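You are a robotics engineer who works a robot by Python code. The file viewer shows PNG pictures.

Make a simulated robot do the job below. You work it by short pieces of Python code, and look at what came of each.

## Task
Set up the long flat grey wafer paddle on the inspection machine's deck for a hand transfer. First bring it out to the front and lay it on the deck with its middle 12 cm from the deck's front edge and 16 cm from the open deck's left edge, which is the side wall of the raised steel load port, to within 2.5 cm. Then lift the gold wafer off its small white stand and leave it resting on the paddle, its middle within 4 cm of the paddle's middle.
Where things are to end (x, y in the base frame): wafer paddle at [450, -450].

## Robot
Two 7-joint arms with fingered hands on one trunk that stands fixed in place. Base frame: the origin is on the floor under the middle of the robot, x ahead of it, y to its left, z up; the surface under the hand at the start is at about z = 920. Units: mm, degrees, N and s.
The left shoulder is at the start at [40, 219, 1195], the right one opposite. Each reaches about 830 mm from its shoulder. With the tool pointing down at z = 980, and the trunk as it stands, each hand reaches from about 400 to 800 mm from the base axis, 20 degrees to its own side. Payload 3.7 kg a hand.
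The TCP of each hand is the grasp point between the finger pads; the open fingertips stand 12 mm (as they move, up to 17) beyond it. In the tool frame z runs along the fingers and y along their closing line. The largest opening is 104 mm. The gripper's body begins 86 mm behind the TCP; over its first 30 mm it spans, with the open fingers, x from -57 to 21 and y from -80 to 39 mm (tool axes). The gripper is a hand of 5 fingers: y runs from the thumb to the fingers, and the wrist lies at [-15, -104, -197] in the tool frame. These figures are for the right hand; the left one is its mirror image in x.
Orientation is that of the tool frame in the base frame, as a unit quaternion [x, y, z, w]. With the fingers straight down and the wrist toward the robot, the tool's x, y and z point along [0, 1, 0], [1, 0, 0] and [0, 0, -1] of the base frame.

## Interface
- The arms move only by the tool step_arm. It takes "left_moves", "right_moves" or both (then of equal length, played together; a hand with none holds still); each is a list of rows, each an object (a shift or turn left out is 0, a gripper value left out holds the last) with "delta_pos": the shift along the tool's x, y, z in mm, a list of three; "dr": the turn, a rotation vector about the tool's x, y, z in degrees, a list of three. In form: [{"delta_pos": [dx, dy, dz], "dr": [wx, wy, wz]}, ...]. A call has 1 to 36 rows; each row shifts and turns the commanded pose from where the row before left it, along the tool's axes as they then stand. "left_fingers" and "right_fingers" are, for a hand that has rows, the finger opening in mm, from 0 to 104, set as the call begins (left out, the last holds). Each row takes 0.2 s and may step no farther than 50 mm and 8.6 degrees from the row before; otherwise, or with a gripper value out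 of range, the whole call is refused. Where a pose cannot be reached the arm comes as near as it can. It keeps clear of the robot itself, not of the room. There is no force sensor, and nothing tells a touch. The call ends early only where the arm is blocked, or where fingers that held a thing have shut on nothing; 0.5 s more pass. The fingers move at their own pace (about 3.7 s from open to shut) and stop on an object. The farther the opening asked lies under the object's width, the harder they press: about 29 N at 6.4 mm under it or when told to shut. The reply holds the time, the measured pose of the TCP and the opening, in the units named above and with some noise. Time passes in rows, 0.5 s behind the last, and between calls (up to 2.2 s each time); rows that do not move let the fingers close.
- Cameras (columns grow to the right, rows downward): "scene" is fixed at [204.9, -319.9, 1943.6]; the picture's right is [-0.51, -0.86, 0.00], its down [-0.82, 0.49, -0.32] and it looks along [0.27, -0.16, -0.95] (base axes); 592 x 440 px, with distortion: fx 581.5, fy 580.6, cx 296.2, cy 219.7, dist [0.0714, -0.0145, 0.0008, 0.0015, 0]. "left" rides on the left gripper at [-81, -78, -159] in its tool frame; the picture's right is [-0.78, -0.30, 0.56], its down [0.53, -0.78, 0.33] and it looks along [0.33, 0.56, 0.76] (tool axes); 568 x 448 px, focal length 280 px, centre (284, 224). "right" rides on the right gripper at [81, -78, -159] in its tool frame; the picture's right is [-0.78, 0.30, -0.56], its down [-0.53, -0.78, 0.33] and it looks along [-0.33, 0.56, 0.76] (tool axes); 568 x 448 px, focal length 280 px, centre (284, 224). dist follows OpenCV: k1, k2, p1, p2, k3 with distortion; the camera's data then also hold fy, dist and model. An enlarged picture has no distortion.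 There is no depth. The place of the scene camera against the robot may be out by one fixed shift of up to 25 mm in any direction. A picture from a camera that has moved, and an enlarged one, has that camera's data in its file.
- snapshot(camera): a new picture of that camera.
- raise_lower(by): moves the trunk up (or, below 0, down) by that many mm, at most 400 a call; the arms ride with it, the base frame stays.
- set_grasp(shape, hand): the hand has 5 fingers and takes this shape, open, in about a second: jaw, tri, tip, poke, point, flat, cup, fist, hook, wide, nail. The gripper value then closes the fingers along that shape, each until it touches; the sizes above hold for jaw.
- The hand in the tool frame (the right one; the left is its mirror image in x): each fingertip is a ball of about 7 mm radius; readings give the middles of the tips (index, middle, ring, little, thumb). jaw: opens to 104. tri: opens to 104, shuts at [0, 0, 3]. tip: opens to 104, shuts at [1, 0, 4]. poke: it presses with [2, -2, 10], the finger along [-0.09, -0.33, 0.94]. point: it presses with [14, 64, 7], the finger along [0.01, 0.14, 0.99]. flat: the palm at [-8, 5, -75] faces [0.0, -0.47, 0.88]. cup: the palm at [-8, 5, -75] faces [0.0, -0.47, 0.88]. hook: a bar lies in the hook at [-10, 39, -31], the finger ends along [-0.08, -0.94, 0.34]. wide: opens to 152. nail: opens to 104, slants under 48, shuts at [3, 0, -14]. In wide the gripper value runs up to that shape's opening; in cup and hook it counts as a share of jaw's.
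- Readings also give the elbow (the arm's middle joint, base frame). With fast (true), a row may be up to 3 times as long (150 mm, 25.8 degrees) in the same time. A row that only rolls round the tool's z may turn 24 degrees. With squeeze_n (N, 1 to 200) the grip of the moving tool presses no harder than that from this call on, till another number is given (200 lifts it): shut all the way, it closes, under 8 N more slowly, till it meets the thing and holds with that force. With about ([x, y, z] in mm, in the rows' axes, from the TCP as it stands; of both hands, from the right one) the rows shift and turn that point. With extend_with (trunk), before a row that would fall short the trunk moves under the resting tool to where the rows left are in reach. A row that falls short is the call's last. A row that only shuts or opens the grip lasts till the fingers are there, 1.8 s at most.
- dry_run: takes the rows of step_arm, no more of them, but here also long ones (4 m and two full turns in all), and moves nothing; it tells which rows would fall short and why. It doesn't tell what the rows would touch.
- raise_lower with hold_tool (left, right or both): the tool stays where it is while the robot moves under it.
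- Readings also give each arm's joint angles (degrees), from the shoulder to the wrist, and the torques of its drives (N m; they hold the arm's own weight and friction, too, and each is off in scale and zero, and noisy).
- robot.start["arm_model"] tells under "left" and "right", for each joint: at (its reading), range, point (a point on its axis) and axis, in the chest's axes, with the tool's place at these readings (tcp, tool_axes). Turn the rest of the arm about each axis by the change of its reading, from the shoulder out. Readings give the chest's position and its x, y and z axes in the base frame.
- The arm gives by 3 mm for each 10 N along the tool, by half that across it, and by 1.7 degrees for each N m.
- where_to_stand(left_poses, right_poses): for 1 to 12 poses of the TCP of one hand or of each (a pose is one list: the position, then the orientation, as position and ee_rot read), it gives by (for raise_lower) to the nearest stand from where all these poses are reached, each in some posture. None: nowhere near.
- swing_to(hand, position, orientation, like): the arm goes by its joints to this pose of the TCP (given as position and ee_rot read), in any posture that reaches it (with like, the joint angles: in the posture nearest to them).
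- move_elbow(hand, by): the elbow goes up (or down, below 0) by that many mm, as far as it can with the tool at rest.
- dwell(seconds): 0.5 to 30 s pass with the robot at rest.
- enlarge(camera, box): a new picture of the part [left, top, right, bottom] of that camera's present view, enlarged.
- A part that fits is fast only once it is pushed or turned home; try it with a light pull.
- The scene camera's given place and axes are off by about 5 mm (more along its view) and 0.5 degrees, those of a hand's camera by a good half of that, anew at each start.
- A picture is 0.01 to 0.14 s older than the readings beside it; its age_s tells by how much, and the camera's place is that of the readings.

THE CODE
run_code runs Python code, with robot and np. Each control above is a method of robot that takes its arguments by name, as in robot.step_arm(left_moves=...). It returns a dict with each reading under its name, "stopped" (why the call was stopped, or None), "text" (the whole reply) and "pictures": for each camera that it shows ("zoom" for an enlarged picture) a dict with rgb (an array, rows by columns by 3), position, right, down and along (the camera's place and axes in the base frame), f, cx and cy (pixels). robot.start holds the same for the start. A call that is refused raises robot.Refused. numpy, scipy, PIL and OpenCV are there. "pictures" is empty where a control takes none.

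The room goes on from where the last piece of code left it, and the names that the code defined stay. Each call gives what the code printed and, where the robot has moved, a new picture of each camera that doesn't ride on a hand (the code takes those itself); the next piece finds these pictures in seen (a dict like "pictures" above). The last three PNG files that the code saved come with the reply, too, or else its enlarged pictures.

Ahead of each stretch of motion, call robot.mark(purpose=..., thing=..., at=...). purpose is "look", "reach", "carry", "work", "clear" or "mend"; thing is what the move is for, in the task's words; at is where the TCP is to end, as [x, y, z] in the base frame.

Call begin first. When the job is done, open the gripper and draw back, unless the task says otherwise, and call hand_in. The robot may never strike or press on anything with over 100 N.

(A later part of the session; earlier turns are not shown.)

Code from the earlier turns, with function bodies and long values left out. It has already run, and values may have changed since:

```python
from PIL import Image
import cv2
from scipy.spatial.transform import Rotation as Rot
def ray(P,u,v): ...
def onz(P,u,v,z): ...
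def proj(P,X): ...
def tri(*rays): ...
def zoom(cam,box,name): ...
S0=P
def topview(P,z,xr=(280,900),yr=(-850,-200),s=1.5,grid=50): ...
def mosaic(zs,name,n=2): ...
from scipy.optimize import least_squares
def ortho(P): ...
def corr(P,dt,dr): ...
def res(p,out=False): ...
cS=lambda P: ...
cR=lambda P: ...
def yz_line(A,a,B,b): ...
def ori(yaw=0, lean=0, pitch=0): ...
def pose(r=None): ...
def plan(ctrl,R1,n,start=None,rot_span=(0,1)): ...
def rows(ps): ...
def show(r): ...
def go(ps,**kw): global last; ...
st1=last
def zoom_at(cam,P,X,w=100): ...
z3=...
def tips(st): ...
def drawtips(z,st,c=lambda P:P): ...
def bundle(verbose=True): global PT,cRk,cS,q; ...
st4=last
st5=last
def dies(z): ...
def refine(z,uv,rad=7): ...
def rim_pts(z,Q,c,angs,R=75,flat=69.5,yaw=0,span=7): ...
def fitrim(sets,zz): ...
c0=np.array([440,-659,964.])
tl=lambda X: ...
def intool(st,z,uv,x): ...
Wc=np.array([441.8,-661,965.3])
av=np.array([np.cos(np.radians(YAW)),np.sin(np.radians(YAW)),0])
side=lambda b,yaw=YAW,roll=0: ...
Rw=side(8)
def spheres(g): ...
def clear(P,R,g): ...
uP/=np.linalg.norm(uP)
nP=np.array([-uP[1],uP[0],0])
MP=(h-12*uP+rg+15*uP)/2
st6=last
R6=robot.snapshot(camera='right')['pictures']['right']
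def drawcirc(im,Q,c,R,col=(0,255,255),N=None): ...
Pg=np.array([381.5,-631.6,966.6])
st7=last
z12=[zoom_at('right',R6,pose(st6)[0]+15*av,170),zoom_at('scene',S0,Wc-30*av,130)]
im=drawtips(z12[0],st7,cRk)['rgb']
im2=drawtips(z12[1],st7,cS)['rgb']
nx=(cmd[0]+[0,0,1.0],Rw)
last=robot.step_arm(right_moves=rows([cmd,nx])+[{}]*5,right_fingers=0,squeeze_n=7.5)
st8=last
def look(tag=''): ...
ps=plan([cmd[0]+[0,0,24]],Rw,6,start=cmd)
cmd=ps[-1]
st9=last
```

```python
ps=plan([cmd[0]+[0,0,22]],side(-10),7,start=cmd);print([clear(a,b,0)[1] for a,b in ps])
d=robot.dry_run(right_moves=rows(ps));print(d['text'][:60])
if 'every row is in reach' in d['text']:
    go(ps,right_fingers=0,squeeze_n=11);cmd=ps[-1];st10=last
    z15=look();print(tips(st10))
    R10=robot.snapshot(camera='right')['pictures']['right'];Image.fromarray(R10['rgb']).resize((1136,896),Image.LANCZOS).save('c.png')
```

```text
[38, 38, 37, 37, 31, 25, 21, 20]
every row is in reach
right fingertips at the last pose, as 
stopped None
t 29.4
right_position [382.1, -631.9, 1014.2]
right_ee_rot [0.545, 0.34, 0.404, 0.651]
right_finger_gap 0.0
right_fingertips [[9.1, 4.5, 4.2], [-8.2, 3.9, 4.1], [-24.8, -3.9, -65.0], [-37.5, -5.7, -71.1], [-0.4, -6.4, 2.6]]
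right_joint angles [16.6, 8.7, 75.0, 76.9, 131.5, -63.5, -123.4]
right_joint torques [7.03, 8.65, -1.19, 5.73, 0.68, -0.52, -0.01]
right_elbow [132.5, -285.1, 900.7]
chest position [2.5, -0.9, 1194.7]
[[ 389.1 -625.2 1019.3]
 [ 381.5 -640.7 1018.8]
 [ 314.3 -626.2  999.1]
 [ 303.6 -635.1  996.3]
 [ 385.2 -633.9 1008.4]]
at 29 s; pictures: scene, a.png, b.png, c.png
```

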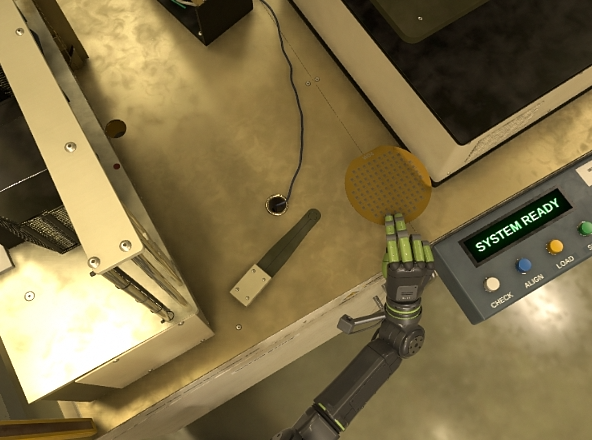

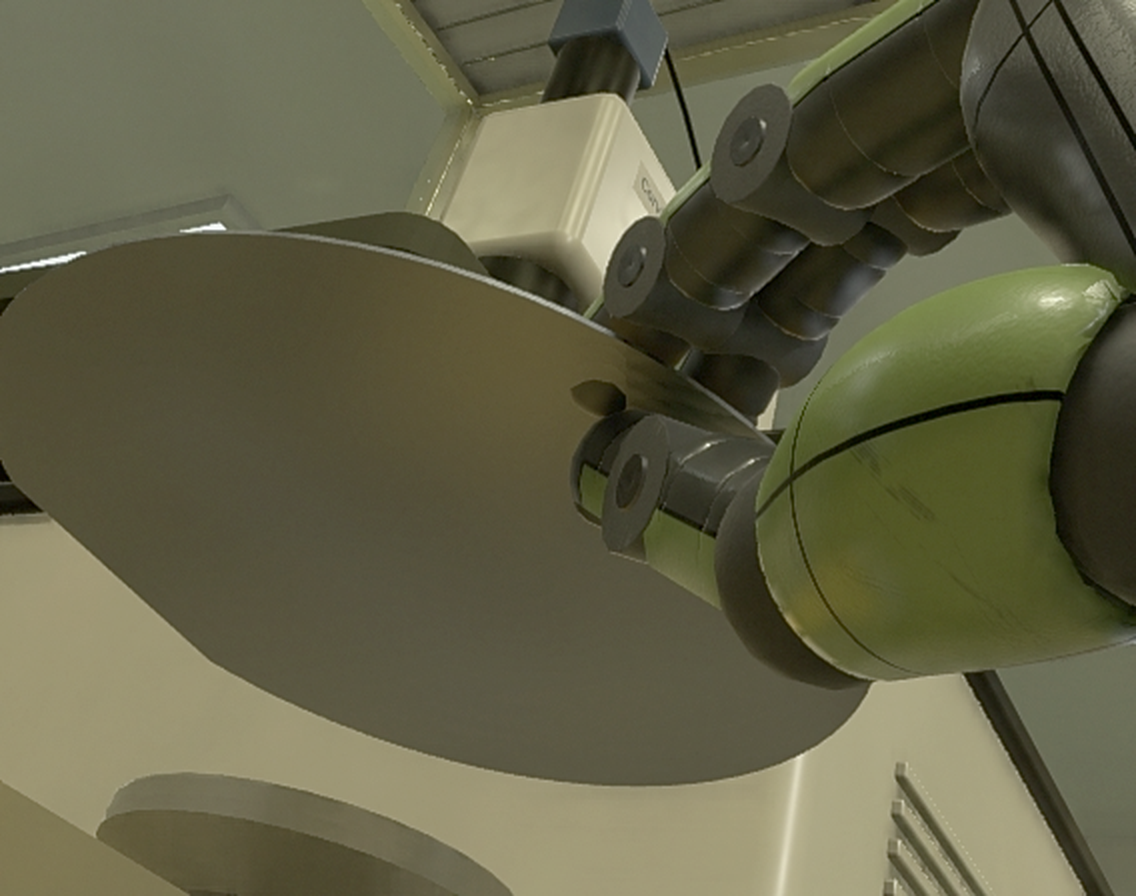

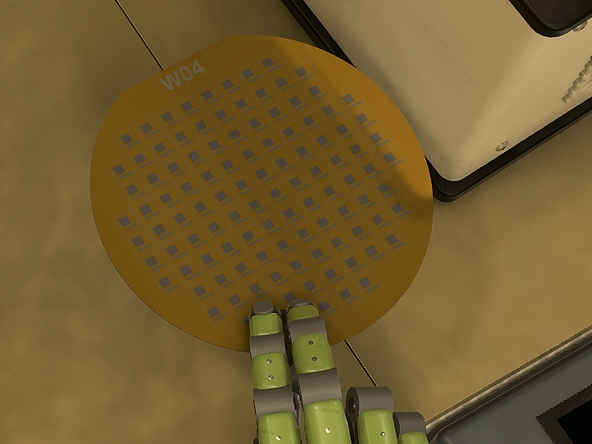

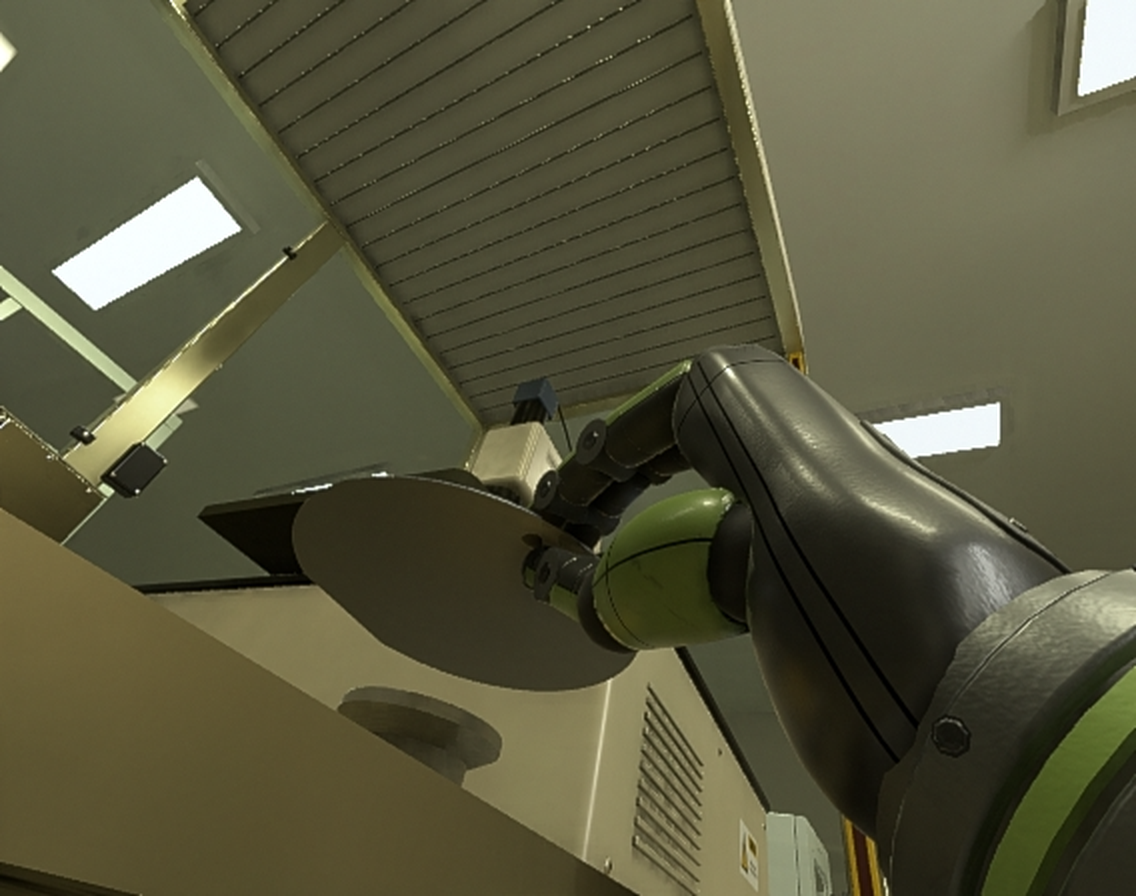

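```python
# wafer template (top view while on the stand) and a pose fit by its dies
Tz=z3[1];TQ=cS(Tz)
from scipy.ndimage import label,center_of_mass
def find_dies(z):
    s=dies(z);im=z['rgb'].astype(float);gold=(s<0.25).astype(np.uint8)
    gold=cv2.erode(cv2.morphologyEx(gold,cv2.MORPH_CLOSE,np.ones((17,17))),np.ones((5,5)))
    m=cv2.morphologyEx(((s>0.42)&(gold>0)).astype(np.uint8),cv2.MORPH_OPEN,np.ones((4,4)));L,n=label(m)
    return np.array([center_of_mass(m,L,i)[::-1] for i in range(1,n+1) if 25<(L==i).sum()<160])
sT=fitrim([(TQ,rim_pts(Tz,TQ,c0,list(range(-18,19,3))+list(range(28,330,5))))],965.5)
DM=np.array([onz(TQ,*uv,965.5) for uv in find_dies(Tz)])-[sT[0],sT[1],965.5];print(len(DM))
def wafer_pose(z,guess,pinch=None,zc=None):
    Q=cS(z);D=find_dies(z);best=None
    def f(x,full=False):
        R_=Rot.from_rotvec(np.radians(x[3:]));uv=proj(Q,x[:3]+R_.apply(DM)).T
        e=D[:,None]-uv[None];j=np.linalg.norm(e,axis=2).argmin(1);e=e[np.arange(len(D)),j].ravel()
        return np.r_[e,3*((pinch-x[:3])@R_.apply([0,0,1]) if pinch is not None else x[2]-zc)]
    for dx in (-10.7,-5,0,5,10.7):
        for dy in (-10.7,-5,0,5,10.7):
            s=least_squares(f,np.array(guess,float)+[dx,dy,0,0,0,0],loss='soft_l1',max_nfev=25)
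            if best is None or s.cost<best.cost: best=s
    x=best.x;N=Rot.from_rotvec(np.radians(x[3:])).apply([0,0,1])
    print('wafer',x,'n',len(D),'cost',round(best.cost,1),'tilt along a %.1f, along left %.1f'%(np.degrees(N@av),np.degrees(N@np.cross([0,0,1],av))),'s,n = %.1f %.1f'%((x[:3]-MP)@uP,(x[:3]-MP)@nP));return x
pin=lambda st:(tips(st)[:2].mean(0)+tips(st)[4])/2+[0,0,0.8]
x10=wafer_pose(z15[1],np.r_[pin(st10)+62*av,0,0,0],pin(st10));P_,R_=pose(st10);print(R_.inv().apply(x10[:3]-P_),x10[:3]-P_)
print('IP',intool(st10,z15[0],(315,240),9.5),'MCP',intool(st10,z15[0],(400,283),-1),'thenar',intool(st10,z15[0],(470,240),-2))
def spheres(g):
    h=g/2
    return [([0,-7-h,3],8),([0,-17-0.9*h,-17],9),([0,-27-0.4*h,-45],12),([0,-25-0.2*h,-62],16),([0,-20,-78],17),([-15,-25,-105],30),([-15,-52,-128],36),([-15,-104,-197],55),([85,-85,-168],28)]
im=R10['rgb'].copy();im=cv2.resize(np.clip(255*(im/255.)**0.6,0,255).astype(np.uint8),None,fx=2,fy=2,interpolation=cv2.INTER_CUBIC);Q=R10
for c,r_ in spheres(0)[:7]:
    t=P_+R_.apply(c);d=t-Q['position'];L=np.linalg.norm(d);d/=L;a=np.cross(d,[0,0,1]);a/=np.linalg.norm(a);b=np.cross(d,a);th=np.linspace(0,6.28,60)
    for u,v in proj(Q,t+r_*L/np.sqrt(L*L-r_*r_)*(np.cos(th)[:,None]*a+np.sin(th)[:,None]*b)).T: cv2.circle(im,(int(2*u),int(2*v)),1,(255,0,0),-1)
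Image.fromarray(im).save('a.png')
for b in (-10,-5,0,5,10,15,20,25,30,35):
    z=next(z for z in np.arange(930,1010,0.5) if min(np.hypot(max(331-X[0],0),max(X[2]-920,0))-r_ for X,r_ in [(np.array([389,-419,z])+side(b).apply(c),r_) for c,r_ in spheres(0)])>0)
    print(b,'min TCP z',z,'far edge z',round(z-1-136*np.sin(np.radians(b+10)),1))
```

```text
z 965.5 centre,R [441.79, -659.9, 75.28] rms 0.17 flat x 510.2 yaw -1.2 near x 366.5
112
wafer [ 442.1 -658.4 1013.2    3.6   -0.3    0.6] n 104 cost 1.8 tilt along a 1.3, along left -3.4 s,n = 198.0 -78.1
[  2.8 -12.4  64.4] [ 60.  -26.5  -1. ]
IP [  9.5 -15.3 -13.6] MCP [ -1.  -24.1 -37.1] thenar [ -2.  -16.8 -55.3]
-10 min TCP z 971.5 far edge z 970.5
-5 min TCP z 966.5 far edge z 953.6
0 min TCP z 961.5 far edge z 936.9
5 min TCP z 956.0 far edge z 919.8
10 min TCP z 951.0 far edge z 903.5
15 min TCP z 946.5 far edge z 888.0
20 min TCP z 942.0 far edge z 873.0
25 min TCP z 937.5 far edge z 858.5
30 min TCP z 936.0 far edge z 847.6
35 min TCP z 935.5 far edge z 838.3
at 29 s; pictures: a.png
```

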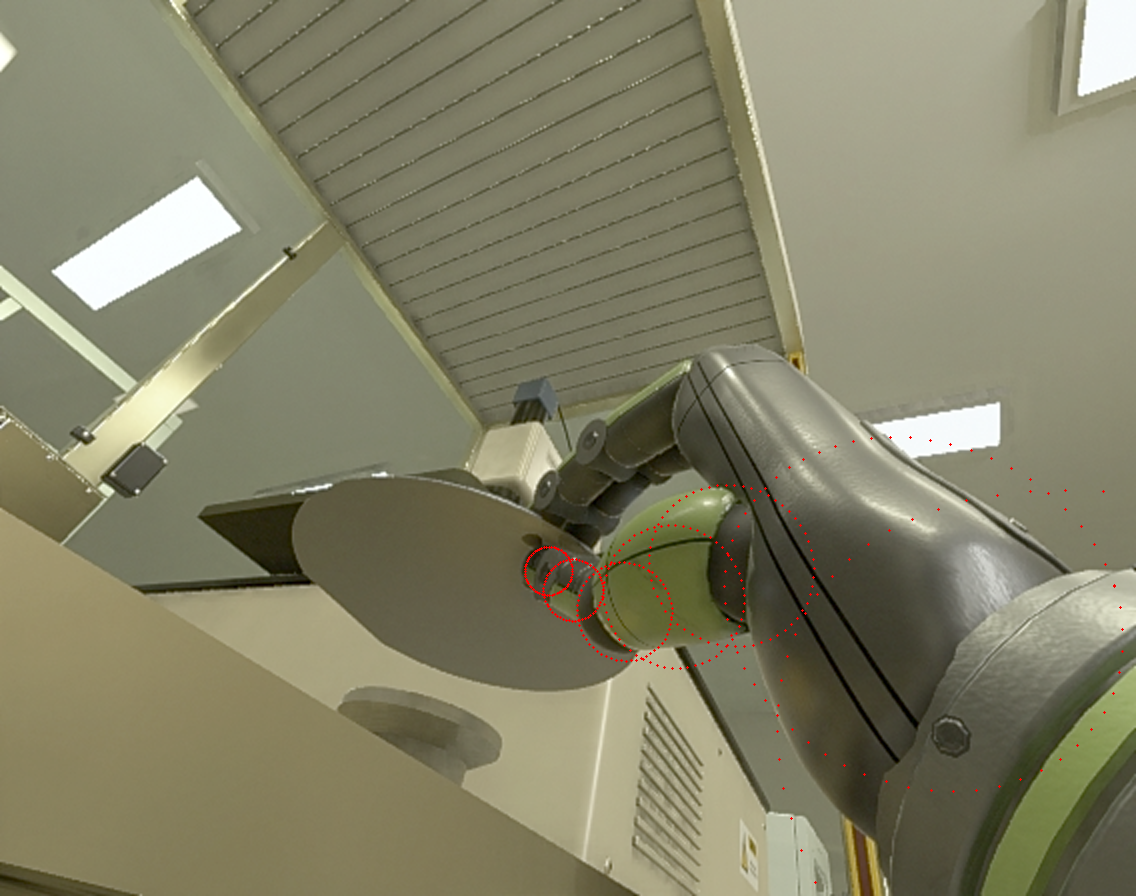

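```python
Wt=MP+3*uP-1*nP
Ph=np.r_[(Wt-(x10[:3]-P_))[:2],968.];print(Wt,Ph)
cmd=(np.r_[P_[:2],1013.8],side(-10))
ps=plan([[384,-520,1012],Ph+[0,-12,32],Ph],side(2),16,start=cmd,rot_span=(0.45,1));print([clear(a,b,0)[1] for a,b in ps])
d=robot.dry_run(right_moves=rows(ps+[(np.r_[Ph[:2],947],side(22)),(np.r_[Ph[:2],943],side(30)),(np.r_[Ph[:2],943]-35*av,side(30)),(np.r_[Ph[:2],1020]-75*av,side(30))]));print(d['text'])
if 'every row is in reach' in d['text']:
    go(ps);cmd=ps[-1];st11=last
    z16=look();print(tips(st11))
    x11=wafer_pose(z16[1],np.r_[pin(st11)+60*av-[0,0,14],9,10,0],pin(st11))
```

```text
[ 449.6 -448.8  927.9] [ 389.6 -422.3  968. ]
[19, 19, 19, 19, 18, 18, 17, 17, 18, 21, 23, 25, 26, 21, 16, 11, 9]
right hand would fall short: row 20 (row 20: joint 4, 6 at its end (1 is at the shoulder); short by 27.0 mm and 0.0 degrees; the last pose is in reach with the trunk moved by -400.0 mm; with extend_with the robot looks for a place from which the rows are in reach)
right fingertips at the last pose, as now bent (base frame): [[332.0, -384.0, 1021.0], [324.0, -399.0, 1020.0], [260.0, -386.0, 1048.0], [249.0, -394.0, 1049.0], [323.0, -390.0, 1012.0]]
at 29 s; pictures: scene
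```

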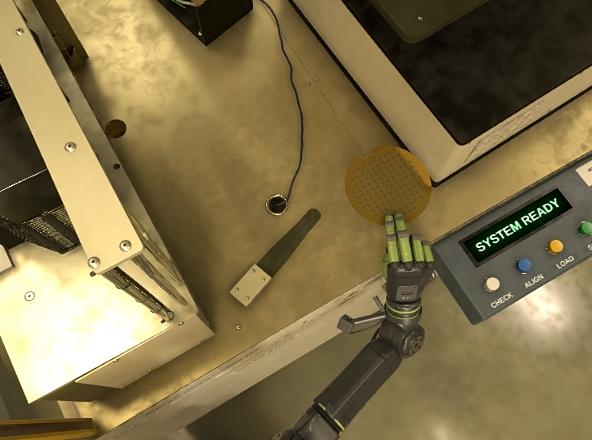

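```python
d=robot.dry_run(right_moves=rows(ps+[(np.r_[Ph[:2],947],side(22)),(np.r_[Ph[:2],943],side(30)),(np.r_[Ph[:2],943]-35*av,side(30)),(np.array([330,-420,975.]),side(24,-18)),(np.array([310,-470,1020.]),side(20,-10))]));print(d['text'])
if 'every row is in reach' in d['text']:
    go(ps);cmd=ps[-1];st11=last
    z16=look();print(tips(st11))
    x11=wafer_pose(z16[1],np.r_[pin(st11)+60*av-[0,0,14],9,10,0],pin(st11))
```

```text
every row is in reach
right fingertips at the last pose, as now bent (base frame): [[317.0, -462.0, 1022.0], [314.0, -479.0, 1021.0], [245.0, -484.0, 1037.0], [236.0, -494.0, 1037.0], [311.0, -470.0, 1012.0]]
stopped stopped in row 13 (right hand): the arm was blocked; the commanded pose is now the measured one
t 33.9
right_position [382.4, -468.9, 994.7]
right_ee_rot [0.585, 0.359, 0.384, 0.618]
right_finger_gap 0.0
right_fingertips [[9.1, 4.5, 4.2], [-9.4, 3.7, 2.8], [-24.8, -3.9, -65.0], [-37.5, -5.7, -71.1], [0.4, -5.8, 2.0]]
right_joint angles [64.9, -8.7, 134.9, 106.4, 78.6, -114.0, -112.9]
right_joint torques [14.04, -0.32, -4.7, 2.47, 0.77, -0.4, 0.07]
right_elbow [323.1, -183.2, 1049.1]
chest position [-1.7, -0.3, 1195.0]
[[ 390.  -462.5  999.5]
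 [ 380.5 -478.5  998.5]
 [ 313.5 -462.1  986.9]
 [ 302.5 -470.8  984.7]
 [ 384.7 -469.6  989. ]]
wafer [ 439.3 -495.7  983.3    9.2    7.6   -1.8] n 104 cost 3.7 tilt along a 10.7, along left -5.0 s,n = 43.8 -26.4
at 34 s; pictures: scene, a.png, b.png
```

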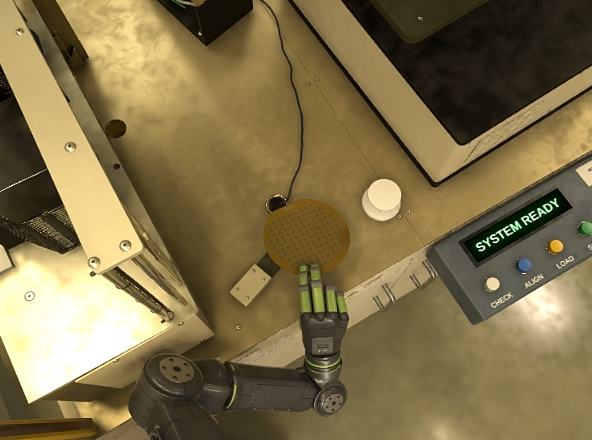

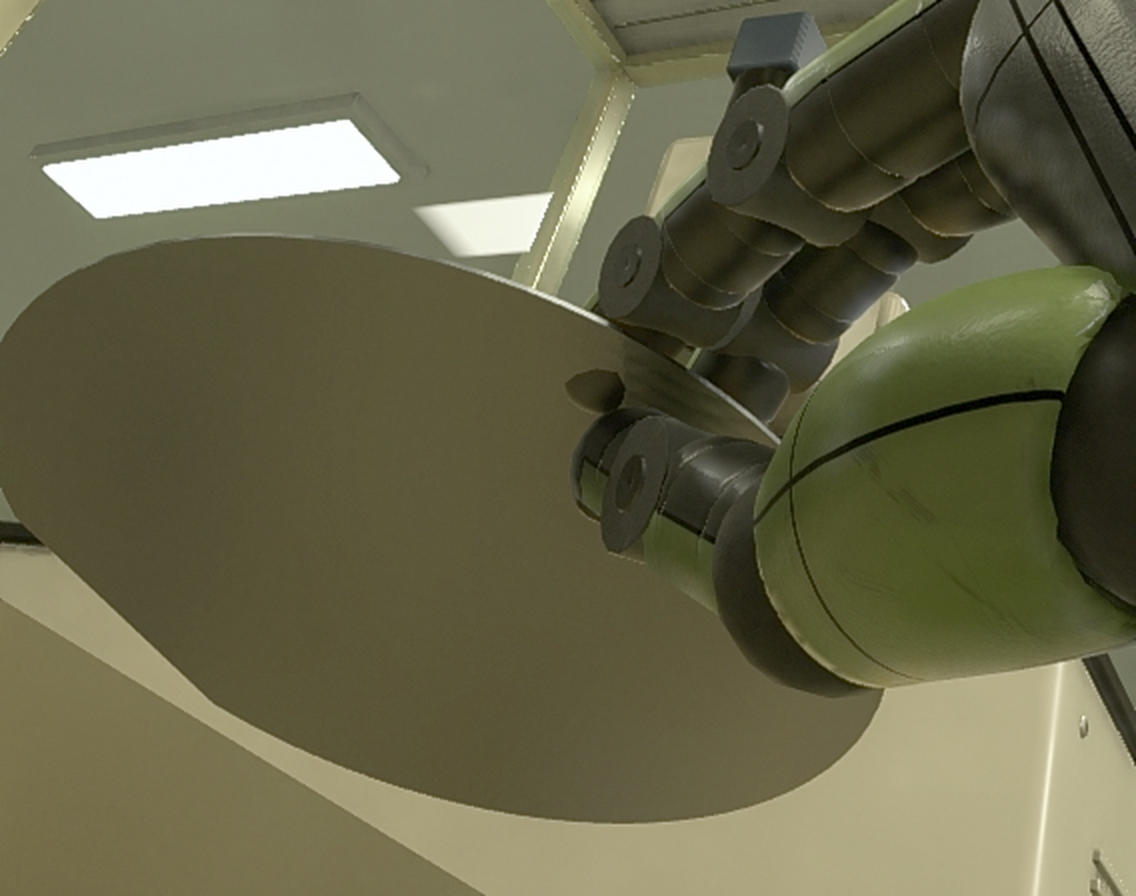

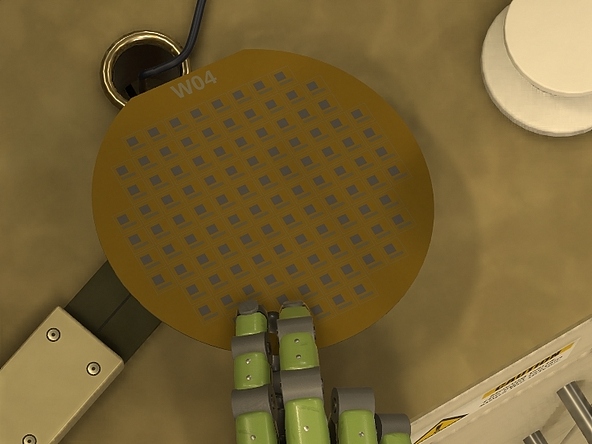

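```python
print(last['text'])
zz=[robot.enlarge(camera='scene',box=b)['pictures']['zoom'] for b in ([60,290,260,440],[0,200,320,440])]+[robot.snapshot(camera='left')['pictures']['left'],robot.snapshot(camera='right')['pictures']['right']]
mosaic(zz,'a.png')
AM=robot.start['arm_model']['right'];q_at=np.array(AM['at']);LIM=np.array(AM['range'])
CH=np.array([2.3,-1,1194.4]);CA=np.array(robot.start['chest axes']).T
def fk(qq,ch=None):
    ch=CH if ch is None else ch
    Rm=np.eye(3);t=np.zeros(3);pts=[]
    for i in range(7):
        a=np.array(AM['axis'][i]);a/=np.linalg.norm(a);pp=np.array(AM['point'][i]);pts.append(Rm@pp+t)
        Ri=Rot.from_rotvec(a*np.radians(qq[i]-q_at[i])).as_matrix();t=t+Rm@(pp-Ri@pp);Rm=Rm@Ri
    return ch+CA@(Rm@np.array(AM['tcp'])+t),Rot.from_matrix(CA@Rm@np.array(AM['tool_axes']).T),ch+np.array(pts)@CA.T
for s_ in (st4,st5,st6,st10,st11):
    P1,R1_,pts=fk(s_['right_joint angles']);print(P1-pose(s_)[0],np.degrees((R1_*pose(s_)[1].inv()).as_rotvec()),pts[3]-s_['right_elbow'],'wrist',pts[5])
def swivel(pts):
    S,E,W=pts[1],pts[3],pts[5];n=(W-S)/np.linalg.norm(W-S);dn=np.array([0,0,-1.])+n*n[2];dn/=np.linalg.norm(dn);o=np.cross(dn,n);e=E-S
    return np.degrees(np.arctan2(e@o,e@dn))
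def ik(P,R,sw,q0,ch=None):
    def f(qq):
        a,b,pts=fk(qq,ch);return np.r_[a-P,np.degrees((b*R.inv()).as_rotvec())*3,(swivel(pts)-sw+180)%360-180]
    return least_squares(f,q0).x
print([round(swivel(fk(s_['right_joint angles'])[2])) for s_ in (robot.start,st1,st4,st5,st6,st7,st9,st10,st11)])
qn=np.array(st11['right_joint angles']);Pn,Rn,pts=fk(qn);qq=qn
for sw in np.arange(round(swivel(pts)),131,12):
    qq=ik(Pn,Rn,sw,qq);print(sw,qq,'elbow',fk(qq)[2][3],'margin',round(np.minimum(qq-LIM[:,0],LIM[:,1]-qq).min()))
```

```text
t: 33.9
left_position: [594.8, 218.1, 1110.0]
left_ee_rot: [0.707, 0.708, 0.0, 0.0]
left_finger_gap: 104.0
left_shape: jaw
left_fingertips: [[-6.2, 58.3, 2.7], [11.2, 59.2, 4.4], [28.4, 60.1, -0.2], [42.7, 57.0, -18.6], [0.3, -58.9, 2.6]]
left_joint angles: [74.2, 33.4, -42.4, 88.3, 47.5, -97.6, 33.4]
left_joint torques: [13.9, 1.38, 4.79, 2.72, -0.21, 0.67, 0.0]
left_elbow: [306.5, 382.7, 1137.0]
right_position: [382.4, -468.9, 994.7]
right_ee_rot: [0.585, 0.359, 0.384, 0.618]
right_finger_gap: 0.0
right_shape: tri
right_fingertips: [[9.1, 4.5, 4.2], [-9.4, 3.7, 2.8], [-24.8, -3.9, -65.0], [-37.5, -5.7, -71.1], [0.4, -5.8, 2.0]]
right_joint angles: [64.9, -8.7, 134.9, 106.4, 78.6, -114.0, -112.9]
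right_joint torques: [14.04, -0.32, -4.7, 2.47, 0.77, -0.4, 0.07]
right_elbow: [323.1, -183.2, 1049.1]
right joints allow a turn about the tool's z of: [80.0, -280.0]
trunk travel left (down, up): [-432.0, 39.0]
chest position: [-1.7, -0.3, 1195.0]
chest axes: [[1.0, 0.0004, 0.0014], [-0.0004, 1.0, 0.0003], [-0.0014, -0.0003, 1.0]]
stopped in row 13 (right hand): the arm was blocked; the commanded pose is now the measured one
[-1.4  0.7  1.9] [ 0.  -0.2  0. ] [ 0.9 -0.2 -0.1] wrist [ 337.2 -443.7 1129.3]
[-2.3  1.6  1.7] [-0.2 -0.2 -0.1] [ 0.2  1.4 -2.2] wrist [ 331.4 -666.  1201.1]
[-0.7  0.3  1.1] [-0.  0.  0.] [-1.9  0.6  1.2] wrist [ 155.7 -535.6  894.7]
[-1.5  0.8  0.8] [-0.1 -0.1 -0.1] [ 1.6 -0.9 -1.9] wrist [ 216.1 -567.   877.6]
[ 0.5  1.3 -0.7] [0.  0.2 0.1] [-2.9 -1.8 -0.8] wrist [ 205.3 -395.3  878.7]
[91, 45, 95, 82, -3, -6, -5, -18, -101]
-101 [  65.    -8.6  135.1  106.4   78.4 -114.2 -112.9] elbow [ 320.6 -185.7 1048.8] margin 1
-89 [  57.9  -14.6  126.   106.4   85.7 -104.3 -111.5] elbow [ 297.5 -154.8 1019.6] margin 8
-77 [  49.6  -19.3  115.9  106.4   92.4  -94.4 -111.3] elbow [ 267.1 -131.   990.4] margin 4
-65 [  40.3  -22.6  104.9  106.4   99.1  -84.5 -112.3] elbow [ 230.8 -115.2  962.6] margin 0
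-53 [  30.4  -24.    93.3  106.4  106.3  -74.8 -114.5] elbow [ 190.  -108.1  937.4] margin -1
-41 [  20.3  -23.6   81.5  106.4  114.2  -65.5 -118.2] elbow [ 146.7 -110.1  915.9] margin -1
-29 [  10.6  -21.3   70.2  106.4  123.6  -56.8 -123.7] elbow [ 102.7 -121.1  899.1] margin 2
-17 [   1.7  -17.4   59.6  106.4  135.1  -49.1 -131.6] elbow [  59.9 -140.5  887.6] margin 6
-5 [  -6.1  -12.1   49.9  106.4  149.5  -43.  -142.5] elbow [  20.1 -167.6  882. ] margin 11
7 [ -12.7   -5.6   41.2  106.4  166.8  -39.2 -156.6] elbow [ -14.8 -201.1  882.5] margin -3
19 [ -18.3    1.8   33.4  106.4  185.9  -38.6 -172.4] elbow [ -43.3 -239.7  889.1] margin -22
31 [ -22.9    9.8   26.2  106.4  204.1  -41.2 -187.4] elbow [ -64.3 -281.5  901.5] margin -40
43 [ -26.6   18.3   19.4  106.4  219.7  -46.5 -199.6] elbow [ -76.7 -324.8  919.2] margin -56
55 [ -29.4   27.2   12.8  106.4  232.2  -53.6 -208.6] elbow [ -80.  -367.7  941.4] margin -68
67 [ -31.2   36.3    6.1  106.4  242.3  -62.  -214.9] elbow [ -74.2 -408.4  967.1] margin -78
79 [ -31.7   45.5   -1.3  106.4  250.8  -71.1 -219.3] elbow [ -59.4 -444.9  995.2] margin -87
91 [ -30.3   54.7  -10.   106.4  258.2  -80.7 -222. ] elbow [ -36.3 -475.8 1024.4] margin -94
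103 [ -25.3   63.6  -22.   106.4  265.   -90.6 -223.4] elbow [  -5.9 -499.6 1053.6] margin -101
115 [ -12.5   71.5  -41.5  106.4  271.7 -100.5 -223.7] elbow [  30.4 -515.4 1081.4] margin -108
127 [  16.6   76.4  -77.2  106.4  278.7 -110.4 -222.8] elbow [  71.2 -522.5 1106.6] margin -115
at 34 s; pictures: a.png
```

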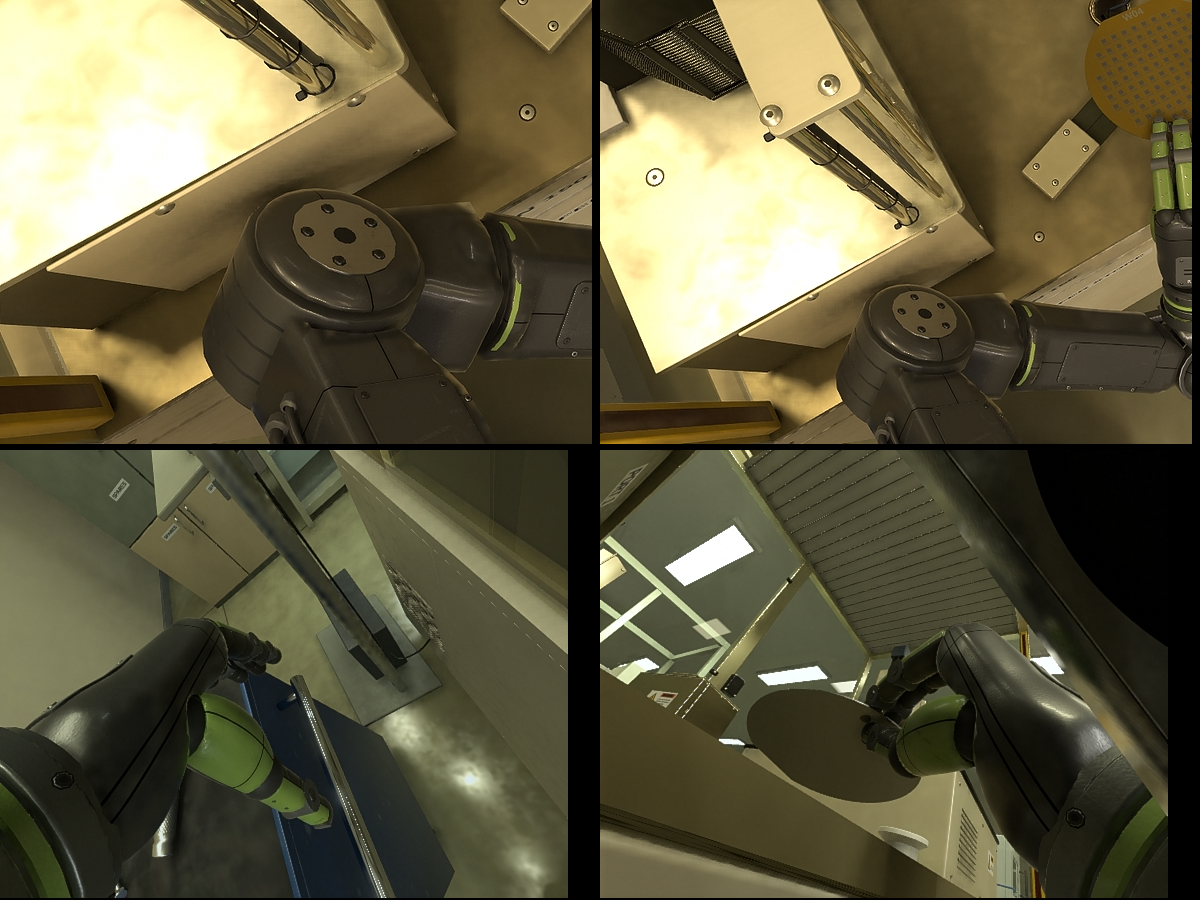

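```python
robot.mark(purpose='mend',thing='gold wafer',at=[382,-469,995])
last=robot.move_elbow(hand='right',by=-70);show(last);st12=last;print(last['text'][-400:])
print(swivel(fk(last['right_joint angles'])[2]))
Pn,Rn=pose();qq0=np.array(last['right_joint angles'])
for yw in (-10,0,10,19):
    for b,z in ((-3,995),(30,943)):
        a_=np.array([np.cos(np.radians(yw)),np.sin(np.radians(yw)),0]);P1=np.r_[(Wt-65*a_)[:2],z];qq=qq0
        print('yaw',yw,'beta',b)
        for sw in (-90,-60,-30,0,20):
            qq=ik(P1,side(b,yw),sw,qq);pts=fk(qq)[2];print('   ',sw,np.round(qq),'elbow',np.round(pts[3]),'wrist',np.round(pts[5]),'margin',round(np.minimum(qq-LIM[:,0],LIM[:,1]-qq).min()))
```

```text
stopped None
t 35.0
right_position [383.3, -466.2, 993.6]
right_ee_rot [0.585, 0.36, 0.383, 0.617]
right_finger_gap 0.0
right_fingertips [[9.1, 4.5, 4.2], [-10.0, 4.5, 3.5], [-24.8, -3.9, -65.0], [-37.5, -5.7, -71.1], [0.2, -6.7, 2.5]]
right_joint angles [51.8, -18.1, 118.7, 106.4, 90.8, -97.2, -111.1]
right_joint torques [10.6, 0.9, -4.17, 3.33, 0.9, -0.41, -0.02]
right_elbow [271.7, -137.9, 999.3]
chest position [3.1, -0.7, 1195.0]
.5, 3.5], [-24.8, -3.9, -65.0], [-37.5, -5.7, -71.1], [0.2, -6.7, 2.5]]
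right_joint angles: [51.8, -18.1, 118.7, 106.4, 90.8, -97.2, -111.1]
right_joint torques: [10.6, 0.9, -4.17, 3.33, 0.9, -0.41, -0.02]
right_elbow: [271.7, -137.9, 999.3]
trunk travel left (down, up): [-432.0, 39.0]
chest position: [3.1, -0.7, 1195.0]
chest axes: [[1.0, 0.0, -0.0026], [0.0, 1.0, -0.0003], [0.0026, 0.0003, 1.0]]
-80.02754611615985
yaw -10 beta -3
    -90 [  59.   -8.  129.  105.   78. -121. -100.] elbow [ 306. -188. 1023.] wrist [ 194. -419.  880.] margin -6
    -60 [ 38. -19. 104. 105.  96. -96. -99.] elbow [ 227. -136.  952.] wrist [ 194. -419.  880.] margin 4
    -30 [  14.  -19.   77.  105.  114.  -72. -105.] elbow [ 121. -136.  899.] wrist [ 194. -419.  880.] margin 4
    0 [  -7.   -9.   52.  105.  139.  -52. -122.] elbow [  15. -186.  880.] wrist [ 194. -419.  880.] margin 14
    20 [ -18.    2.   38.  105.  164.  -45. -141.] elbow [ -40. -243.  888.] wrist [ 194. -419.  880.] margin 0
yaw -10 beta 30
    -90 [  66.   -8.  128.  121.   41. -120. -107.] elbow [ 325. -193. 1057.] wrist [ 163. -414.  951.] margin -5
    -60 [ 44. -19. 106. 121.  61. -99. -89.] elbow [ 247. -133.  969.] wrist [ 163. -414.  951.] margin 4
    -30 [ 17. -21.  80. 121.  73. -74. -79.] elbow [ 132. -125.  905.] wrist [ 163. -414.  951.] margin 2
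    0 [ -7. -11.  57. 121.  83. -48. -73.] elbow [  11. -172.  882.] wrist [ 163. -414.  951.] margin 12
    20 [-20.  -1.  45. 121.  91. -30. -71.] elbow [ -57. -228.  893.] wrist [ 163. -414.  951.] margin 22
yaw 0 beta -3
    -90 [  60.    0.  129.   99.   72. -129.  -94.] elbow [ 308. -236. 1025.] wrist [ 193. -464.  880.] margin -14
    -60 [  40.  -10.  106.   99.   92. -106.  -91.] elbow [ 241. -183.  951.] wrist [ 193. -464.  880.] margin 9
    -30 [ 18. -11.  81.  99. 111. -83. -95.] elbow [ 142. -175.  897.] wrist [ 193. -464.  880.] margin 12
    0 [  -2.   -4.   58.   99.  133.  -63. -108.] elbow [  38. -215.  877.] wrist [ 193. -464.  880.] margin 19
    20 [ -14.    5.   44.   99.  153.  -53. -123.] elbow [ -20. -263.  886.] wrist [ 193. -464.  880.] margin 11
yaw 0 beta 30
    -90 [  67.    2.  127.  114.   30. -130. -109.] elbow [ 327. -247. 1060.] wrist [ 162. -464.  951.] margin -15
    -60 [  45.   -9.  107.  114.   57. -112.  -88.] elbow [ 261. -188.  969.] wrist [ 162. -464.  951.] margin 3
    -30 [ 21. -12.  85. 114.  74. -89. -77.] elbow [ 155. -175.  902.] wrist [ 162. -464.  951.] margin 11
    0 [ -2.  -5.  64. 114.  88. -63. -73.] elbow [  36. -209.  877.] wrist [ 162. -464.  951.] margin 18
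    20 [-16.   4.  52. 114.  99. -46. -74.] elbow [ -35. -255.  888.] wrist [ 162. -464.  951.] margin 27
yaw 10 beta -3
    -90 [  60.    7.  128.   91.   65. -136.  -90.] elbow [ 304. -276. 1026.] wrist [ 200. -508.  880.] margin -21
    -60 [  41.   -2.  106.   91.   89. -114.  -85.] elbow [ 246. -228.  953.] wrist [ 200. -508.  880.] margin 1
    -30 [ 21.  -4.  83.  91. 109. -92. -88.] elbow [ 156. -219.  899.] wrist [ 200. -508.  880.] margin 19
    0 [  1.   3.  61.  91. 131. -73. -99.] elbow [  58. -251.  879.] wrist [ 200. -508.  880.] margin 26
    20 [ -10.   11.   48.   91.  149.  -63. -111.] elbow [   1. -292.  888.] wrist [ 200. -508.  880.] margin 15
yaw 10 beta 30
    -90 [  67.   10.  124.  105.   20. -137. -112.] elbow [ 320. -288. 1062.] wrist [ 169. -514.  951.] margin -22
    -60 [  46.   -0.  106.  105.   54. -122.  -87.] elbow [ 265. -237.  971.] wrist [ 169. -514.  951.] margin -7
    -30 [ 23.  -3.  86. 105.  75. -99. -76.] elbow [ 168. -224.  904.] wrist [ 169. -514.  951.] margin 16
    0 [  1.   3.  66. 105.  93. -75. -73.] elbow [  55. -253.  879.] wrist [ 169. -514.  951.] margin 26
    20 [-12.  10.  55. 105. 105. -59. -76.] elbow [ -13. -292.  890.] wrist [ 169. -514.  951.] margin 33
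yaw 19 beta -3
    -90 [  59.   13.  126.   82.   60. -139.  -88.] elbow [ 296. -307. 1028.] wrist [ 212. -547.  880.] margin -24
    -60 [  42.    5.  105.   82.   87. -120.  -81.] elbow [ 246. -265.  957.] wrist [ 212. -547.  880.] margin -5
    -30 [ 23.   3.  83.  82. 108. -99. -84.] elbow [ 165. -258.  905.] wrist [ 212. -547.  880.] margin 16
    0 [  5.   9.  62.  82. 130. -82. -93.] elbow [  76. -287.  887.] wrist [ 212. -547.  880.] margin 32
    20 [  -6.   16.   49.   82.  147.  -73. -104.] elbow [  23. -322.  895.] wrist [ 212. -547.  880.] margin 17
yaw 19 beta 30
    -90 [  66.   15.  122.   95.   12. -140. -114.] elbow [ 312. -319. 1064.] wrist [ 182. -557.  951.] margin -25
    -60 [  46.    7.  105.   96.   51. -128.  -87.] elbow [ 263. -276.  976.] wrist [ 182. -557.  951.] margin -13
    -30 [  25.    5.   85.   96.   76. -107.  -76.] elbow [ 175. -266.  911.] wrist [ 182. -557.  951.] margin 8
    0 [  4.  10.  67.  96.  96. -84. -74.] elbow [  71. -293.  887.] wrist [ 182. -557.  951.] margin 31
    20 [ -9.  17.  56.  96. 109. -69. -77.] elbow [   7. -327.  898.] wrist [ 182. -557.  951.] margin 40
at 35 s; pictures: scene
```

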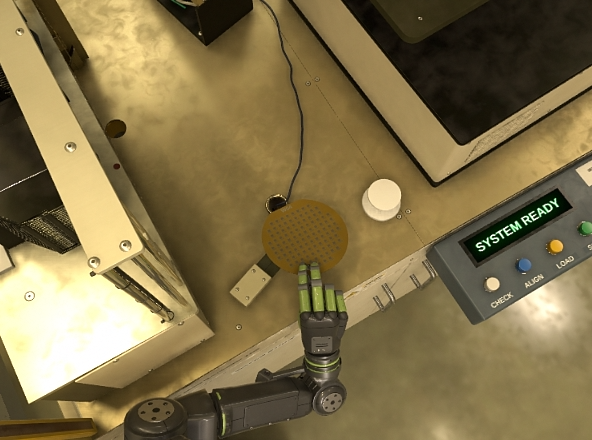

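```python
robot.mark(purpose='carry',thing='gold wafer',at=[388,-462,944])
cmd=pose()
ps=plan([[384,-467,993]],side(-3,-8),6,start=cmd)
d=robot.dry_run(right_moves=rows(ps+[(np.array([388,-462,968.]),side(2,12)),(np.array([388,-462,943.]),side(30,12))]));print(d['text'])
if 'every row is in reach' in d['text']:
    go(ps);cmd=ps[-1];print(swivel(fk(last['right_joint angles'])[2]))
```

```text
every row is in reach
right fingertips at the last pose, as now bent (base frame): [[393.0, -454.0, 945.0], [397.0, -473.0, 944.0], [337.0, -501.0, 972.0], [334.0, -514.0, 973.0], [388.0, -465.0, 937.0]]
stopped None
t 37.2
right_position [384.4, -470.2, 993.5]
right_ee_rot [0.519, 0.452, 0.478, 0.545]
right_finger_gap 0.0
right_fingertips [[8.8, 4.0, 4.1], [-9.2, 4.6, 3.9], [-24.8, -3.9, -65.0], [-37.5, -5.7, -71.1], [0.2, -6.8, 3.0]]
right_joint angles [53.3, -5.2, 121.5, 100.0, 81.1, -115.4, -96.2]
right_joint torques [9.93, 2.89, -4.6, 2.88, 0.8, -0.12, 0.0]
right_elbow [287.8, -206.7, 998.7]
chest position [3.0, -1.1, 1194.7]
-79.25425716742312
at 37 s; pictures: scene
```

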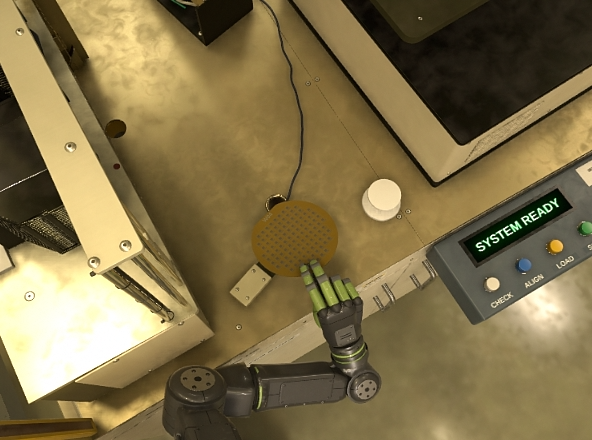

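```python
robot.mark(purpose='mend',thing='gold wafer',at=[384,-470,993])
last=robot.move_elbow(hand='right',by=-116);show(last);st13=last;print(last['text'][-200:])
print(swivel(fk(last['right_joint angles'])[2]))
av0=av.copy()
def look():
    a_=pose()[1].apply([0,0,1])*[1,1,0];a_/=np.linalg.norm(a_)
    z=[zoom_at('right',R6,pose(st6)[0]+30*av0-[0,0,10],260),zoom_at('scene',S0,pose()[0]+45*a_,150)]
    Image.fromarray(np.clip(255*(z[0]['rgb']/255.)**0.65,0,255).astype(np.uint8)).resize((1136,896),Image.LANCZOS).save('a.png');Image.fromarray(z[1]['rgb']).save('b.png');return z
def guess(st,sto,xo):
    (P1,R1_),(P0,R0_)=pose(st),pose(sto);D=R1_*R0_.inv()
    return np.r_[P1+D.apply(xo[:3]-P0),np.degrees((D*Rot.from_rotvec(np.radians(xo[3:]))).as_rotvec())]
z17=look();av=np.array([np.cos(np.radians(-8)),np.sin(np.radians(-8)),0])
x13=wafer_pose(z17[1],guess(st13,st11,x11),pin(st13));P_,R_=pose();print(R_.inv().apply(x13[:3]-P_))
```

```text
stopped None
t 38.6
right_position [384.1, -469.3, 993.8]
right_ee_rot [0.52, 0.45, 0.474, 0.549]
right_finger_gap 0.0
right_fingertips [[8.8, 4.0, 4.1], [-9.2, 4.6, 3.9], [-24.8, -3.9, -65.0], [-37.5, -5.7, -71.1], [0.2, -6.8, 3.0]]
right_joint angles [26.4, -13.1, 90.8, 99.9, 104.6, -85.5, -98.3]
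right_joint torques [7.97, 2.48, -2.85, 4.8, 0.86, -0.25, -0.03]
right_elbow [179.5, -168.6, 913.1]
chest position [1.2, 0.8, 1194.2]
h, approached as far as the arm can: row 1
trunk travel left (down, up): [-432.0, 39.0]
chest position: [1.2, 0.8, 1194.2]
chest axes: [[1.0, 0.0, -0.0021], [0.0, 1.0, -0.0001], [0.0021, 0.0001, 1.0]]
-41.398835973093206
wafer [ 448.8 -476.5  980.8    4.1   11.    18.6] n 105 cost 4.1 tilt along a 11.6, along left -0.7 s,n = 28.8 -11.0
[  2.3 -16.5  64.3]
at 39 s; pictures: scene, a.png, b.png
```

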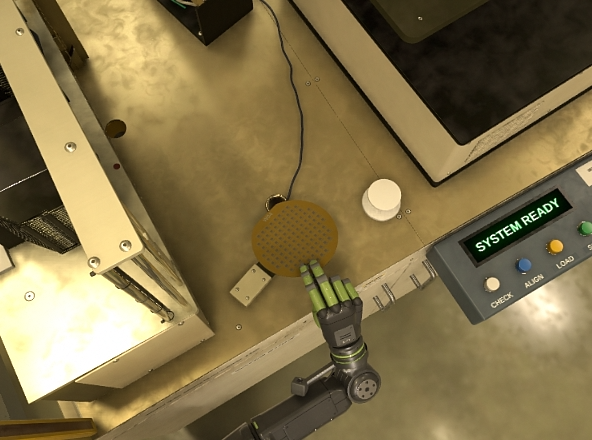

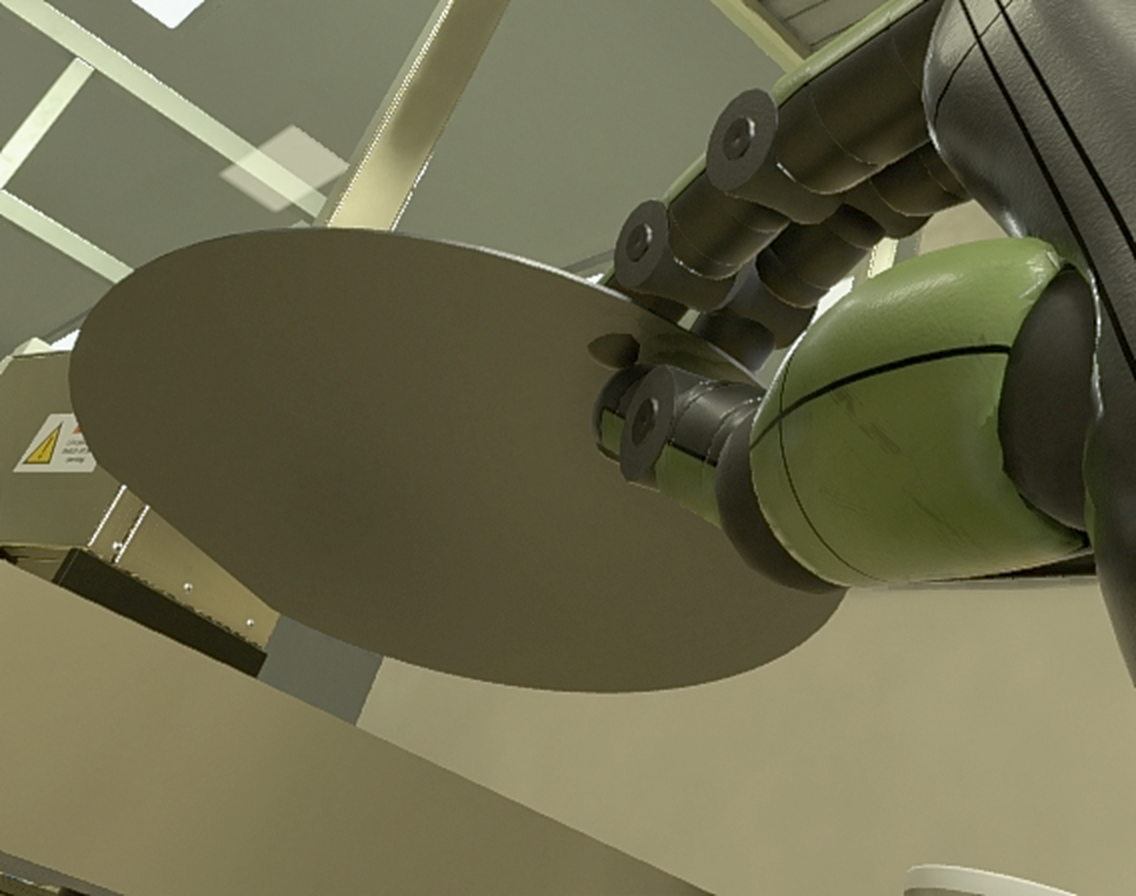

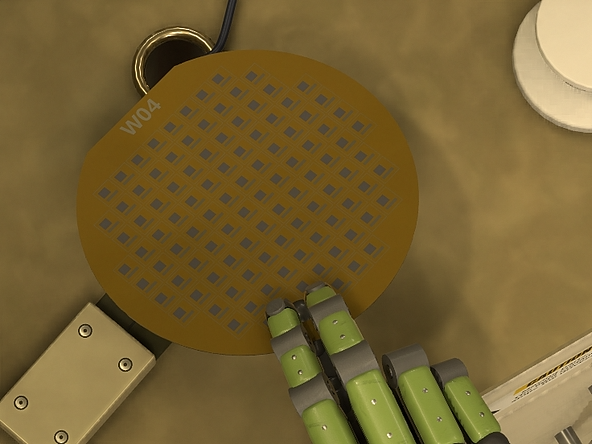

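```python
robot.mark(purpose='carry',thing='gold wafer',at=[388,-459,944])
YW=11;av=np.array([np.cos(np.radians(YW)),np.sin(np.radians(YW)),0]);lv=np.cross([0,0,1],av)
Wt=MP+1*uP+1.5*nP;Rh=side(0,YW,3);off=R_.inv().apply(x13[:3]-P_)
Ph=np.r_[(Wt-Rh.apply(off))[:2],967.];print(Wt,Ph,Rh.apply([1,0,0])*100)
ps=plan([Ph+[0,0,12],Ph],Rh,8,start=pose(),rot_span=(0,0.9));print([clear(a,b,0)[1] for a,b in ps])
d=robot.dry_run(right_moves=rows(ps+[(np.r_[Ph[:2],947],side(22,YW,4)),(np.r_[Ph[:2],943],side(30,YW,4)),(np.r_[Ph[:2],943]-35*av,side(30,YW,4))]));print(d['text'])
if 'every row is in reach' in d['text']:
    go(ps);cmd=ps[-1];st14=last
    z18=look();print(tips(st14))
    x14=wafer_pose(z18[1],guess(st14,st13,x13),pin(st14));print(np.degrees((pose()[1]*Rh.inv()).as_rotvec()))
```

```text
[ 451.3 -446.1  927.9] [ 388.8 -461.5  967. ] [-19.1  98.    5.2]
[30, 29, 27, 23, 19, 14, 10, 7, 6]
every row is in reach
right fingertips at the last pose, as now bent (base frame): [[359.0, -459.0, 944.0], [363.0, -476.0, 943.0], [304.0, -506.0, 969.0], [300.0, -519.0, 970.0], [354.0, -468.0, 934.0]]
stopped None
t 40.4
right_position [389.7, -462.4, 966.3]
right_ee_rot [0.462, 0.534, 0.559, 0.435]
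right_finger_gap 0.0
right_fingertips [[8.5, 5.3, 3.5], [-9.2, 4.6, 3.9], [-24.8, -3.9, -65.0], [-37.5, -5.7, -71.1], [0.2, -6.8, 3.0]]
right_joint angles [13.3, -1.9, 76.1, 87.4, 114.0, -86.4, -90.6]
right_joint torques [6.14, 5.34, -1.46, 5.45, 0.94, -0.02, -0.02]
right_elbow [116.1, -228.7, 884.1]
chest position [2.2, -0.9, 1195.1]
[[ 391.5 -453.7  972. ]
 [ 395.4 -470.9  970.4]
 [ 330.8 -499.2  960.9]
 [ 327.2 -512.7  958.4]
 [ 392.6 -461.3  959.5]]
wafer [ 450.9 -448.4  951.3    8.4   13.4   36.7] n 108 cost 113.2 tilt along a 14.0, along left -6.4 s,n = 3.0 0.4
[ 0.  -0.2  0.2]
at 40 s; pictures: scene, a.png, b.png
```

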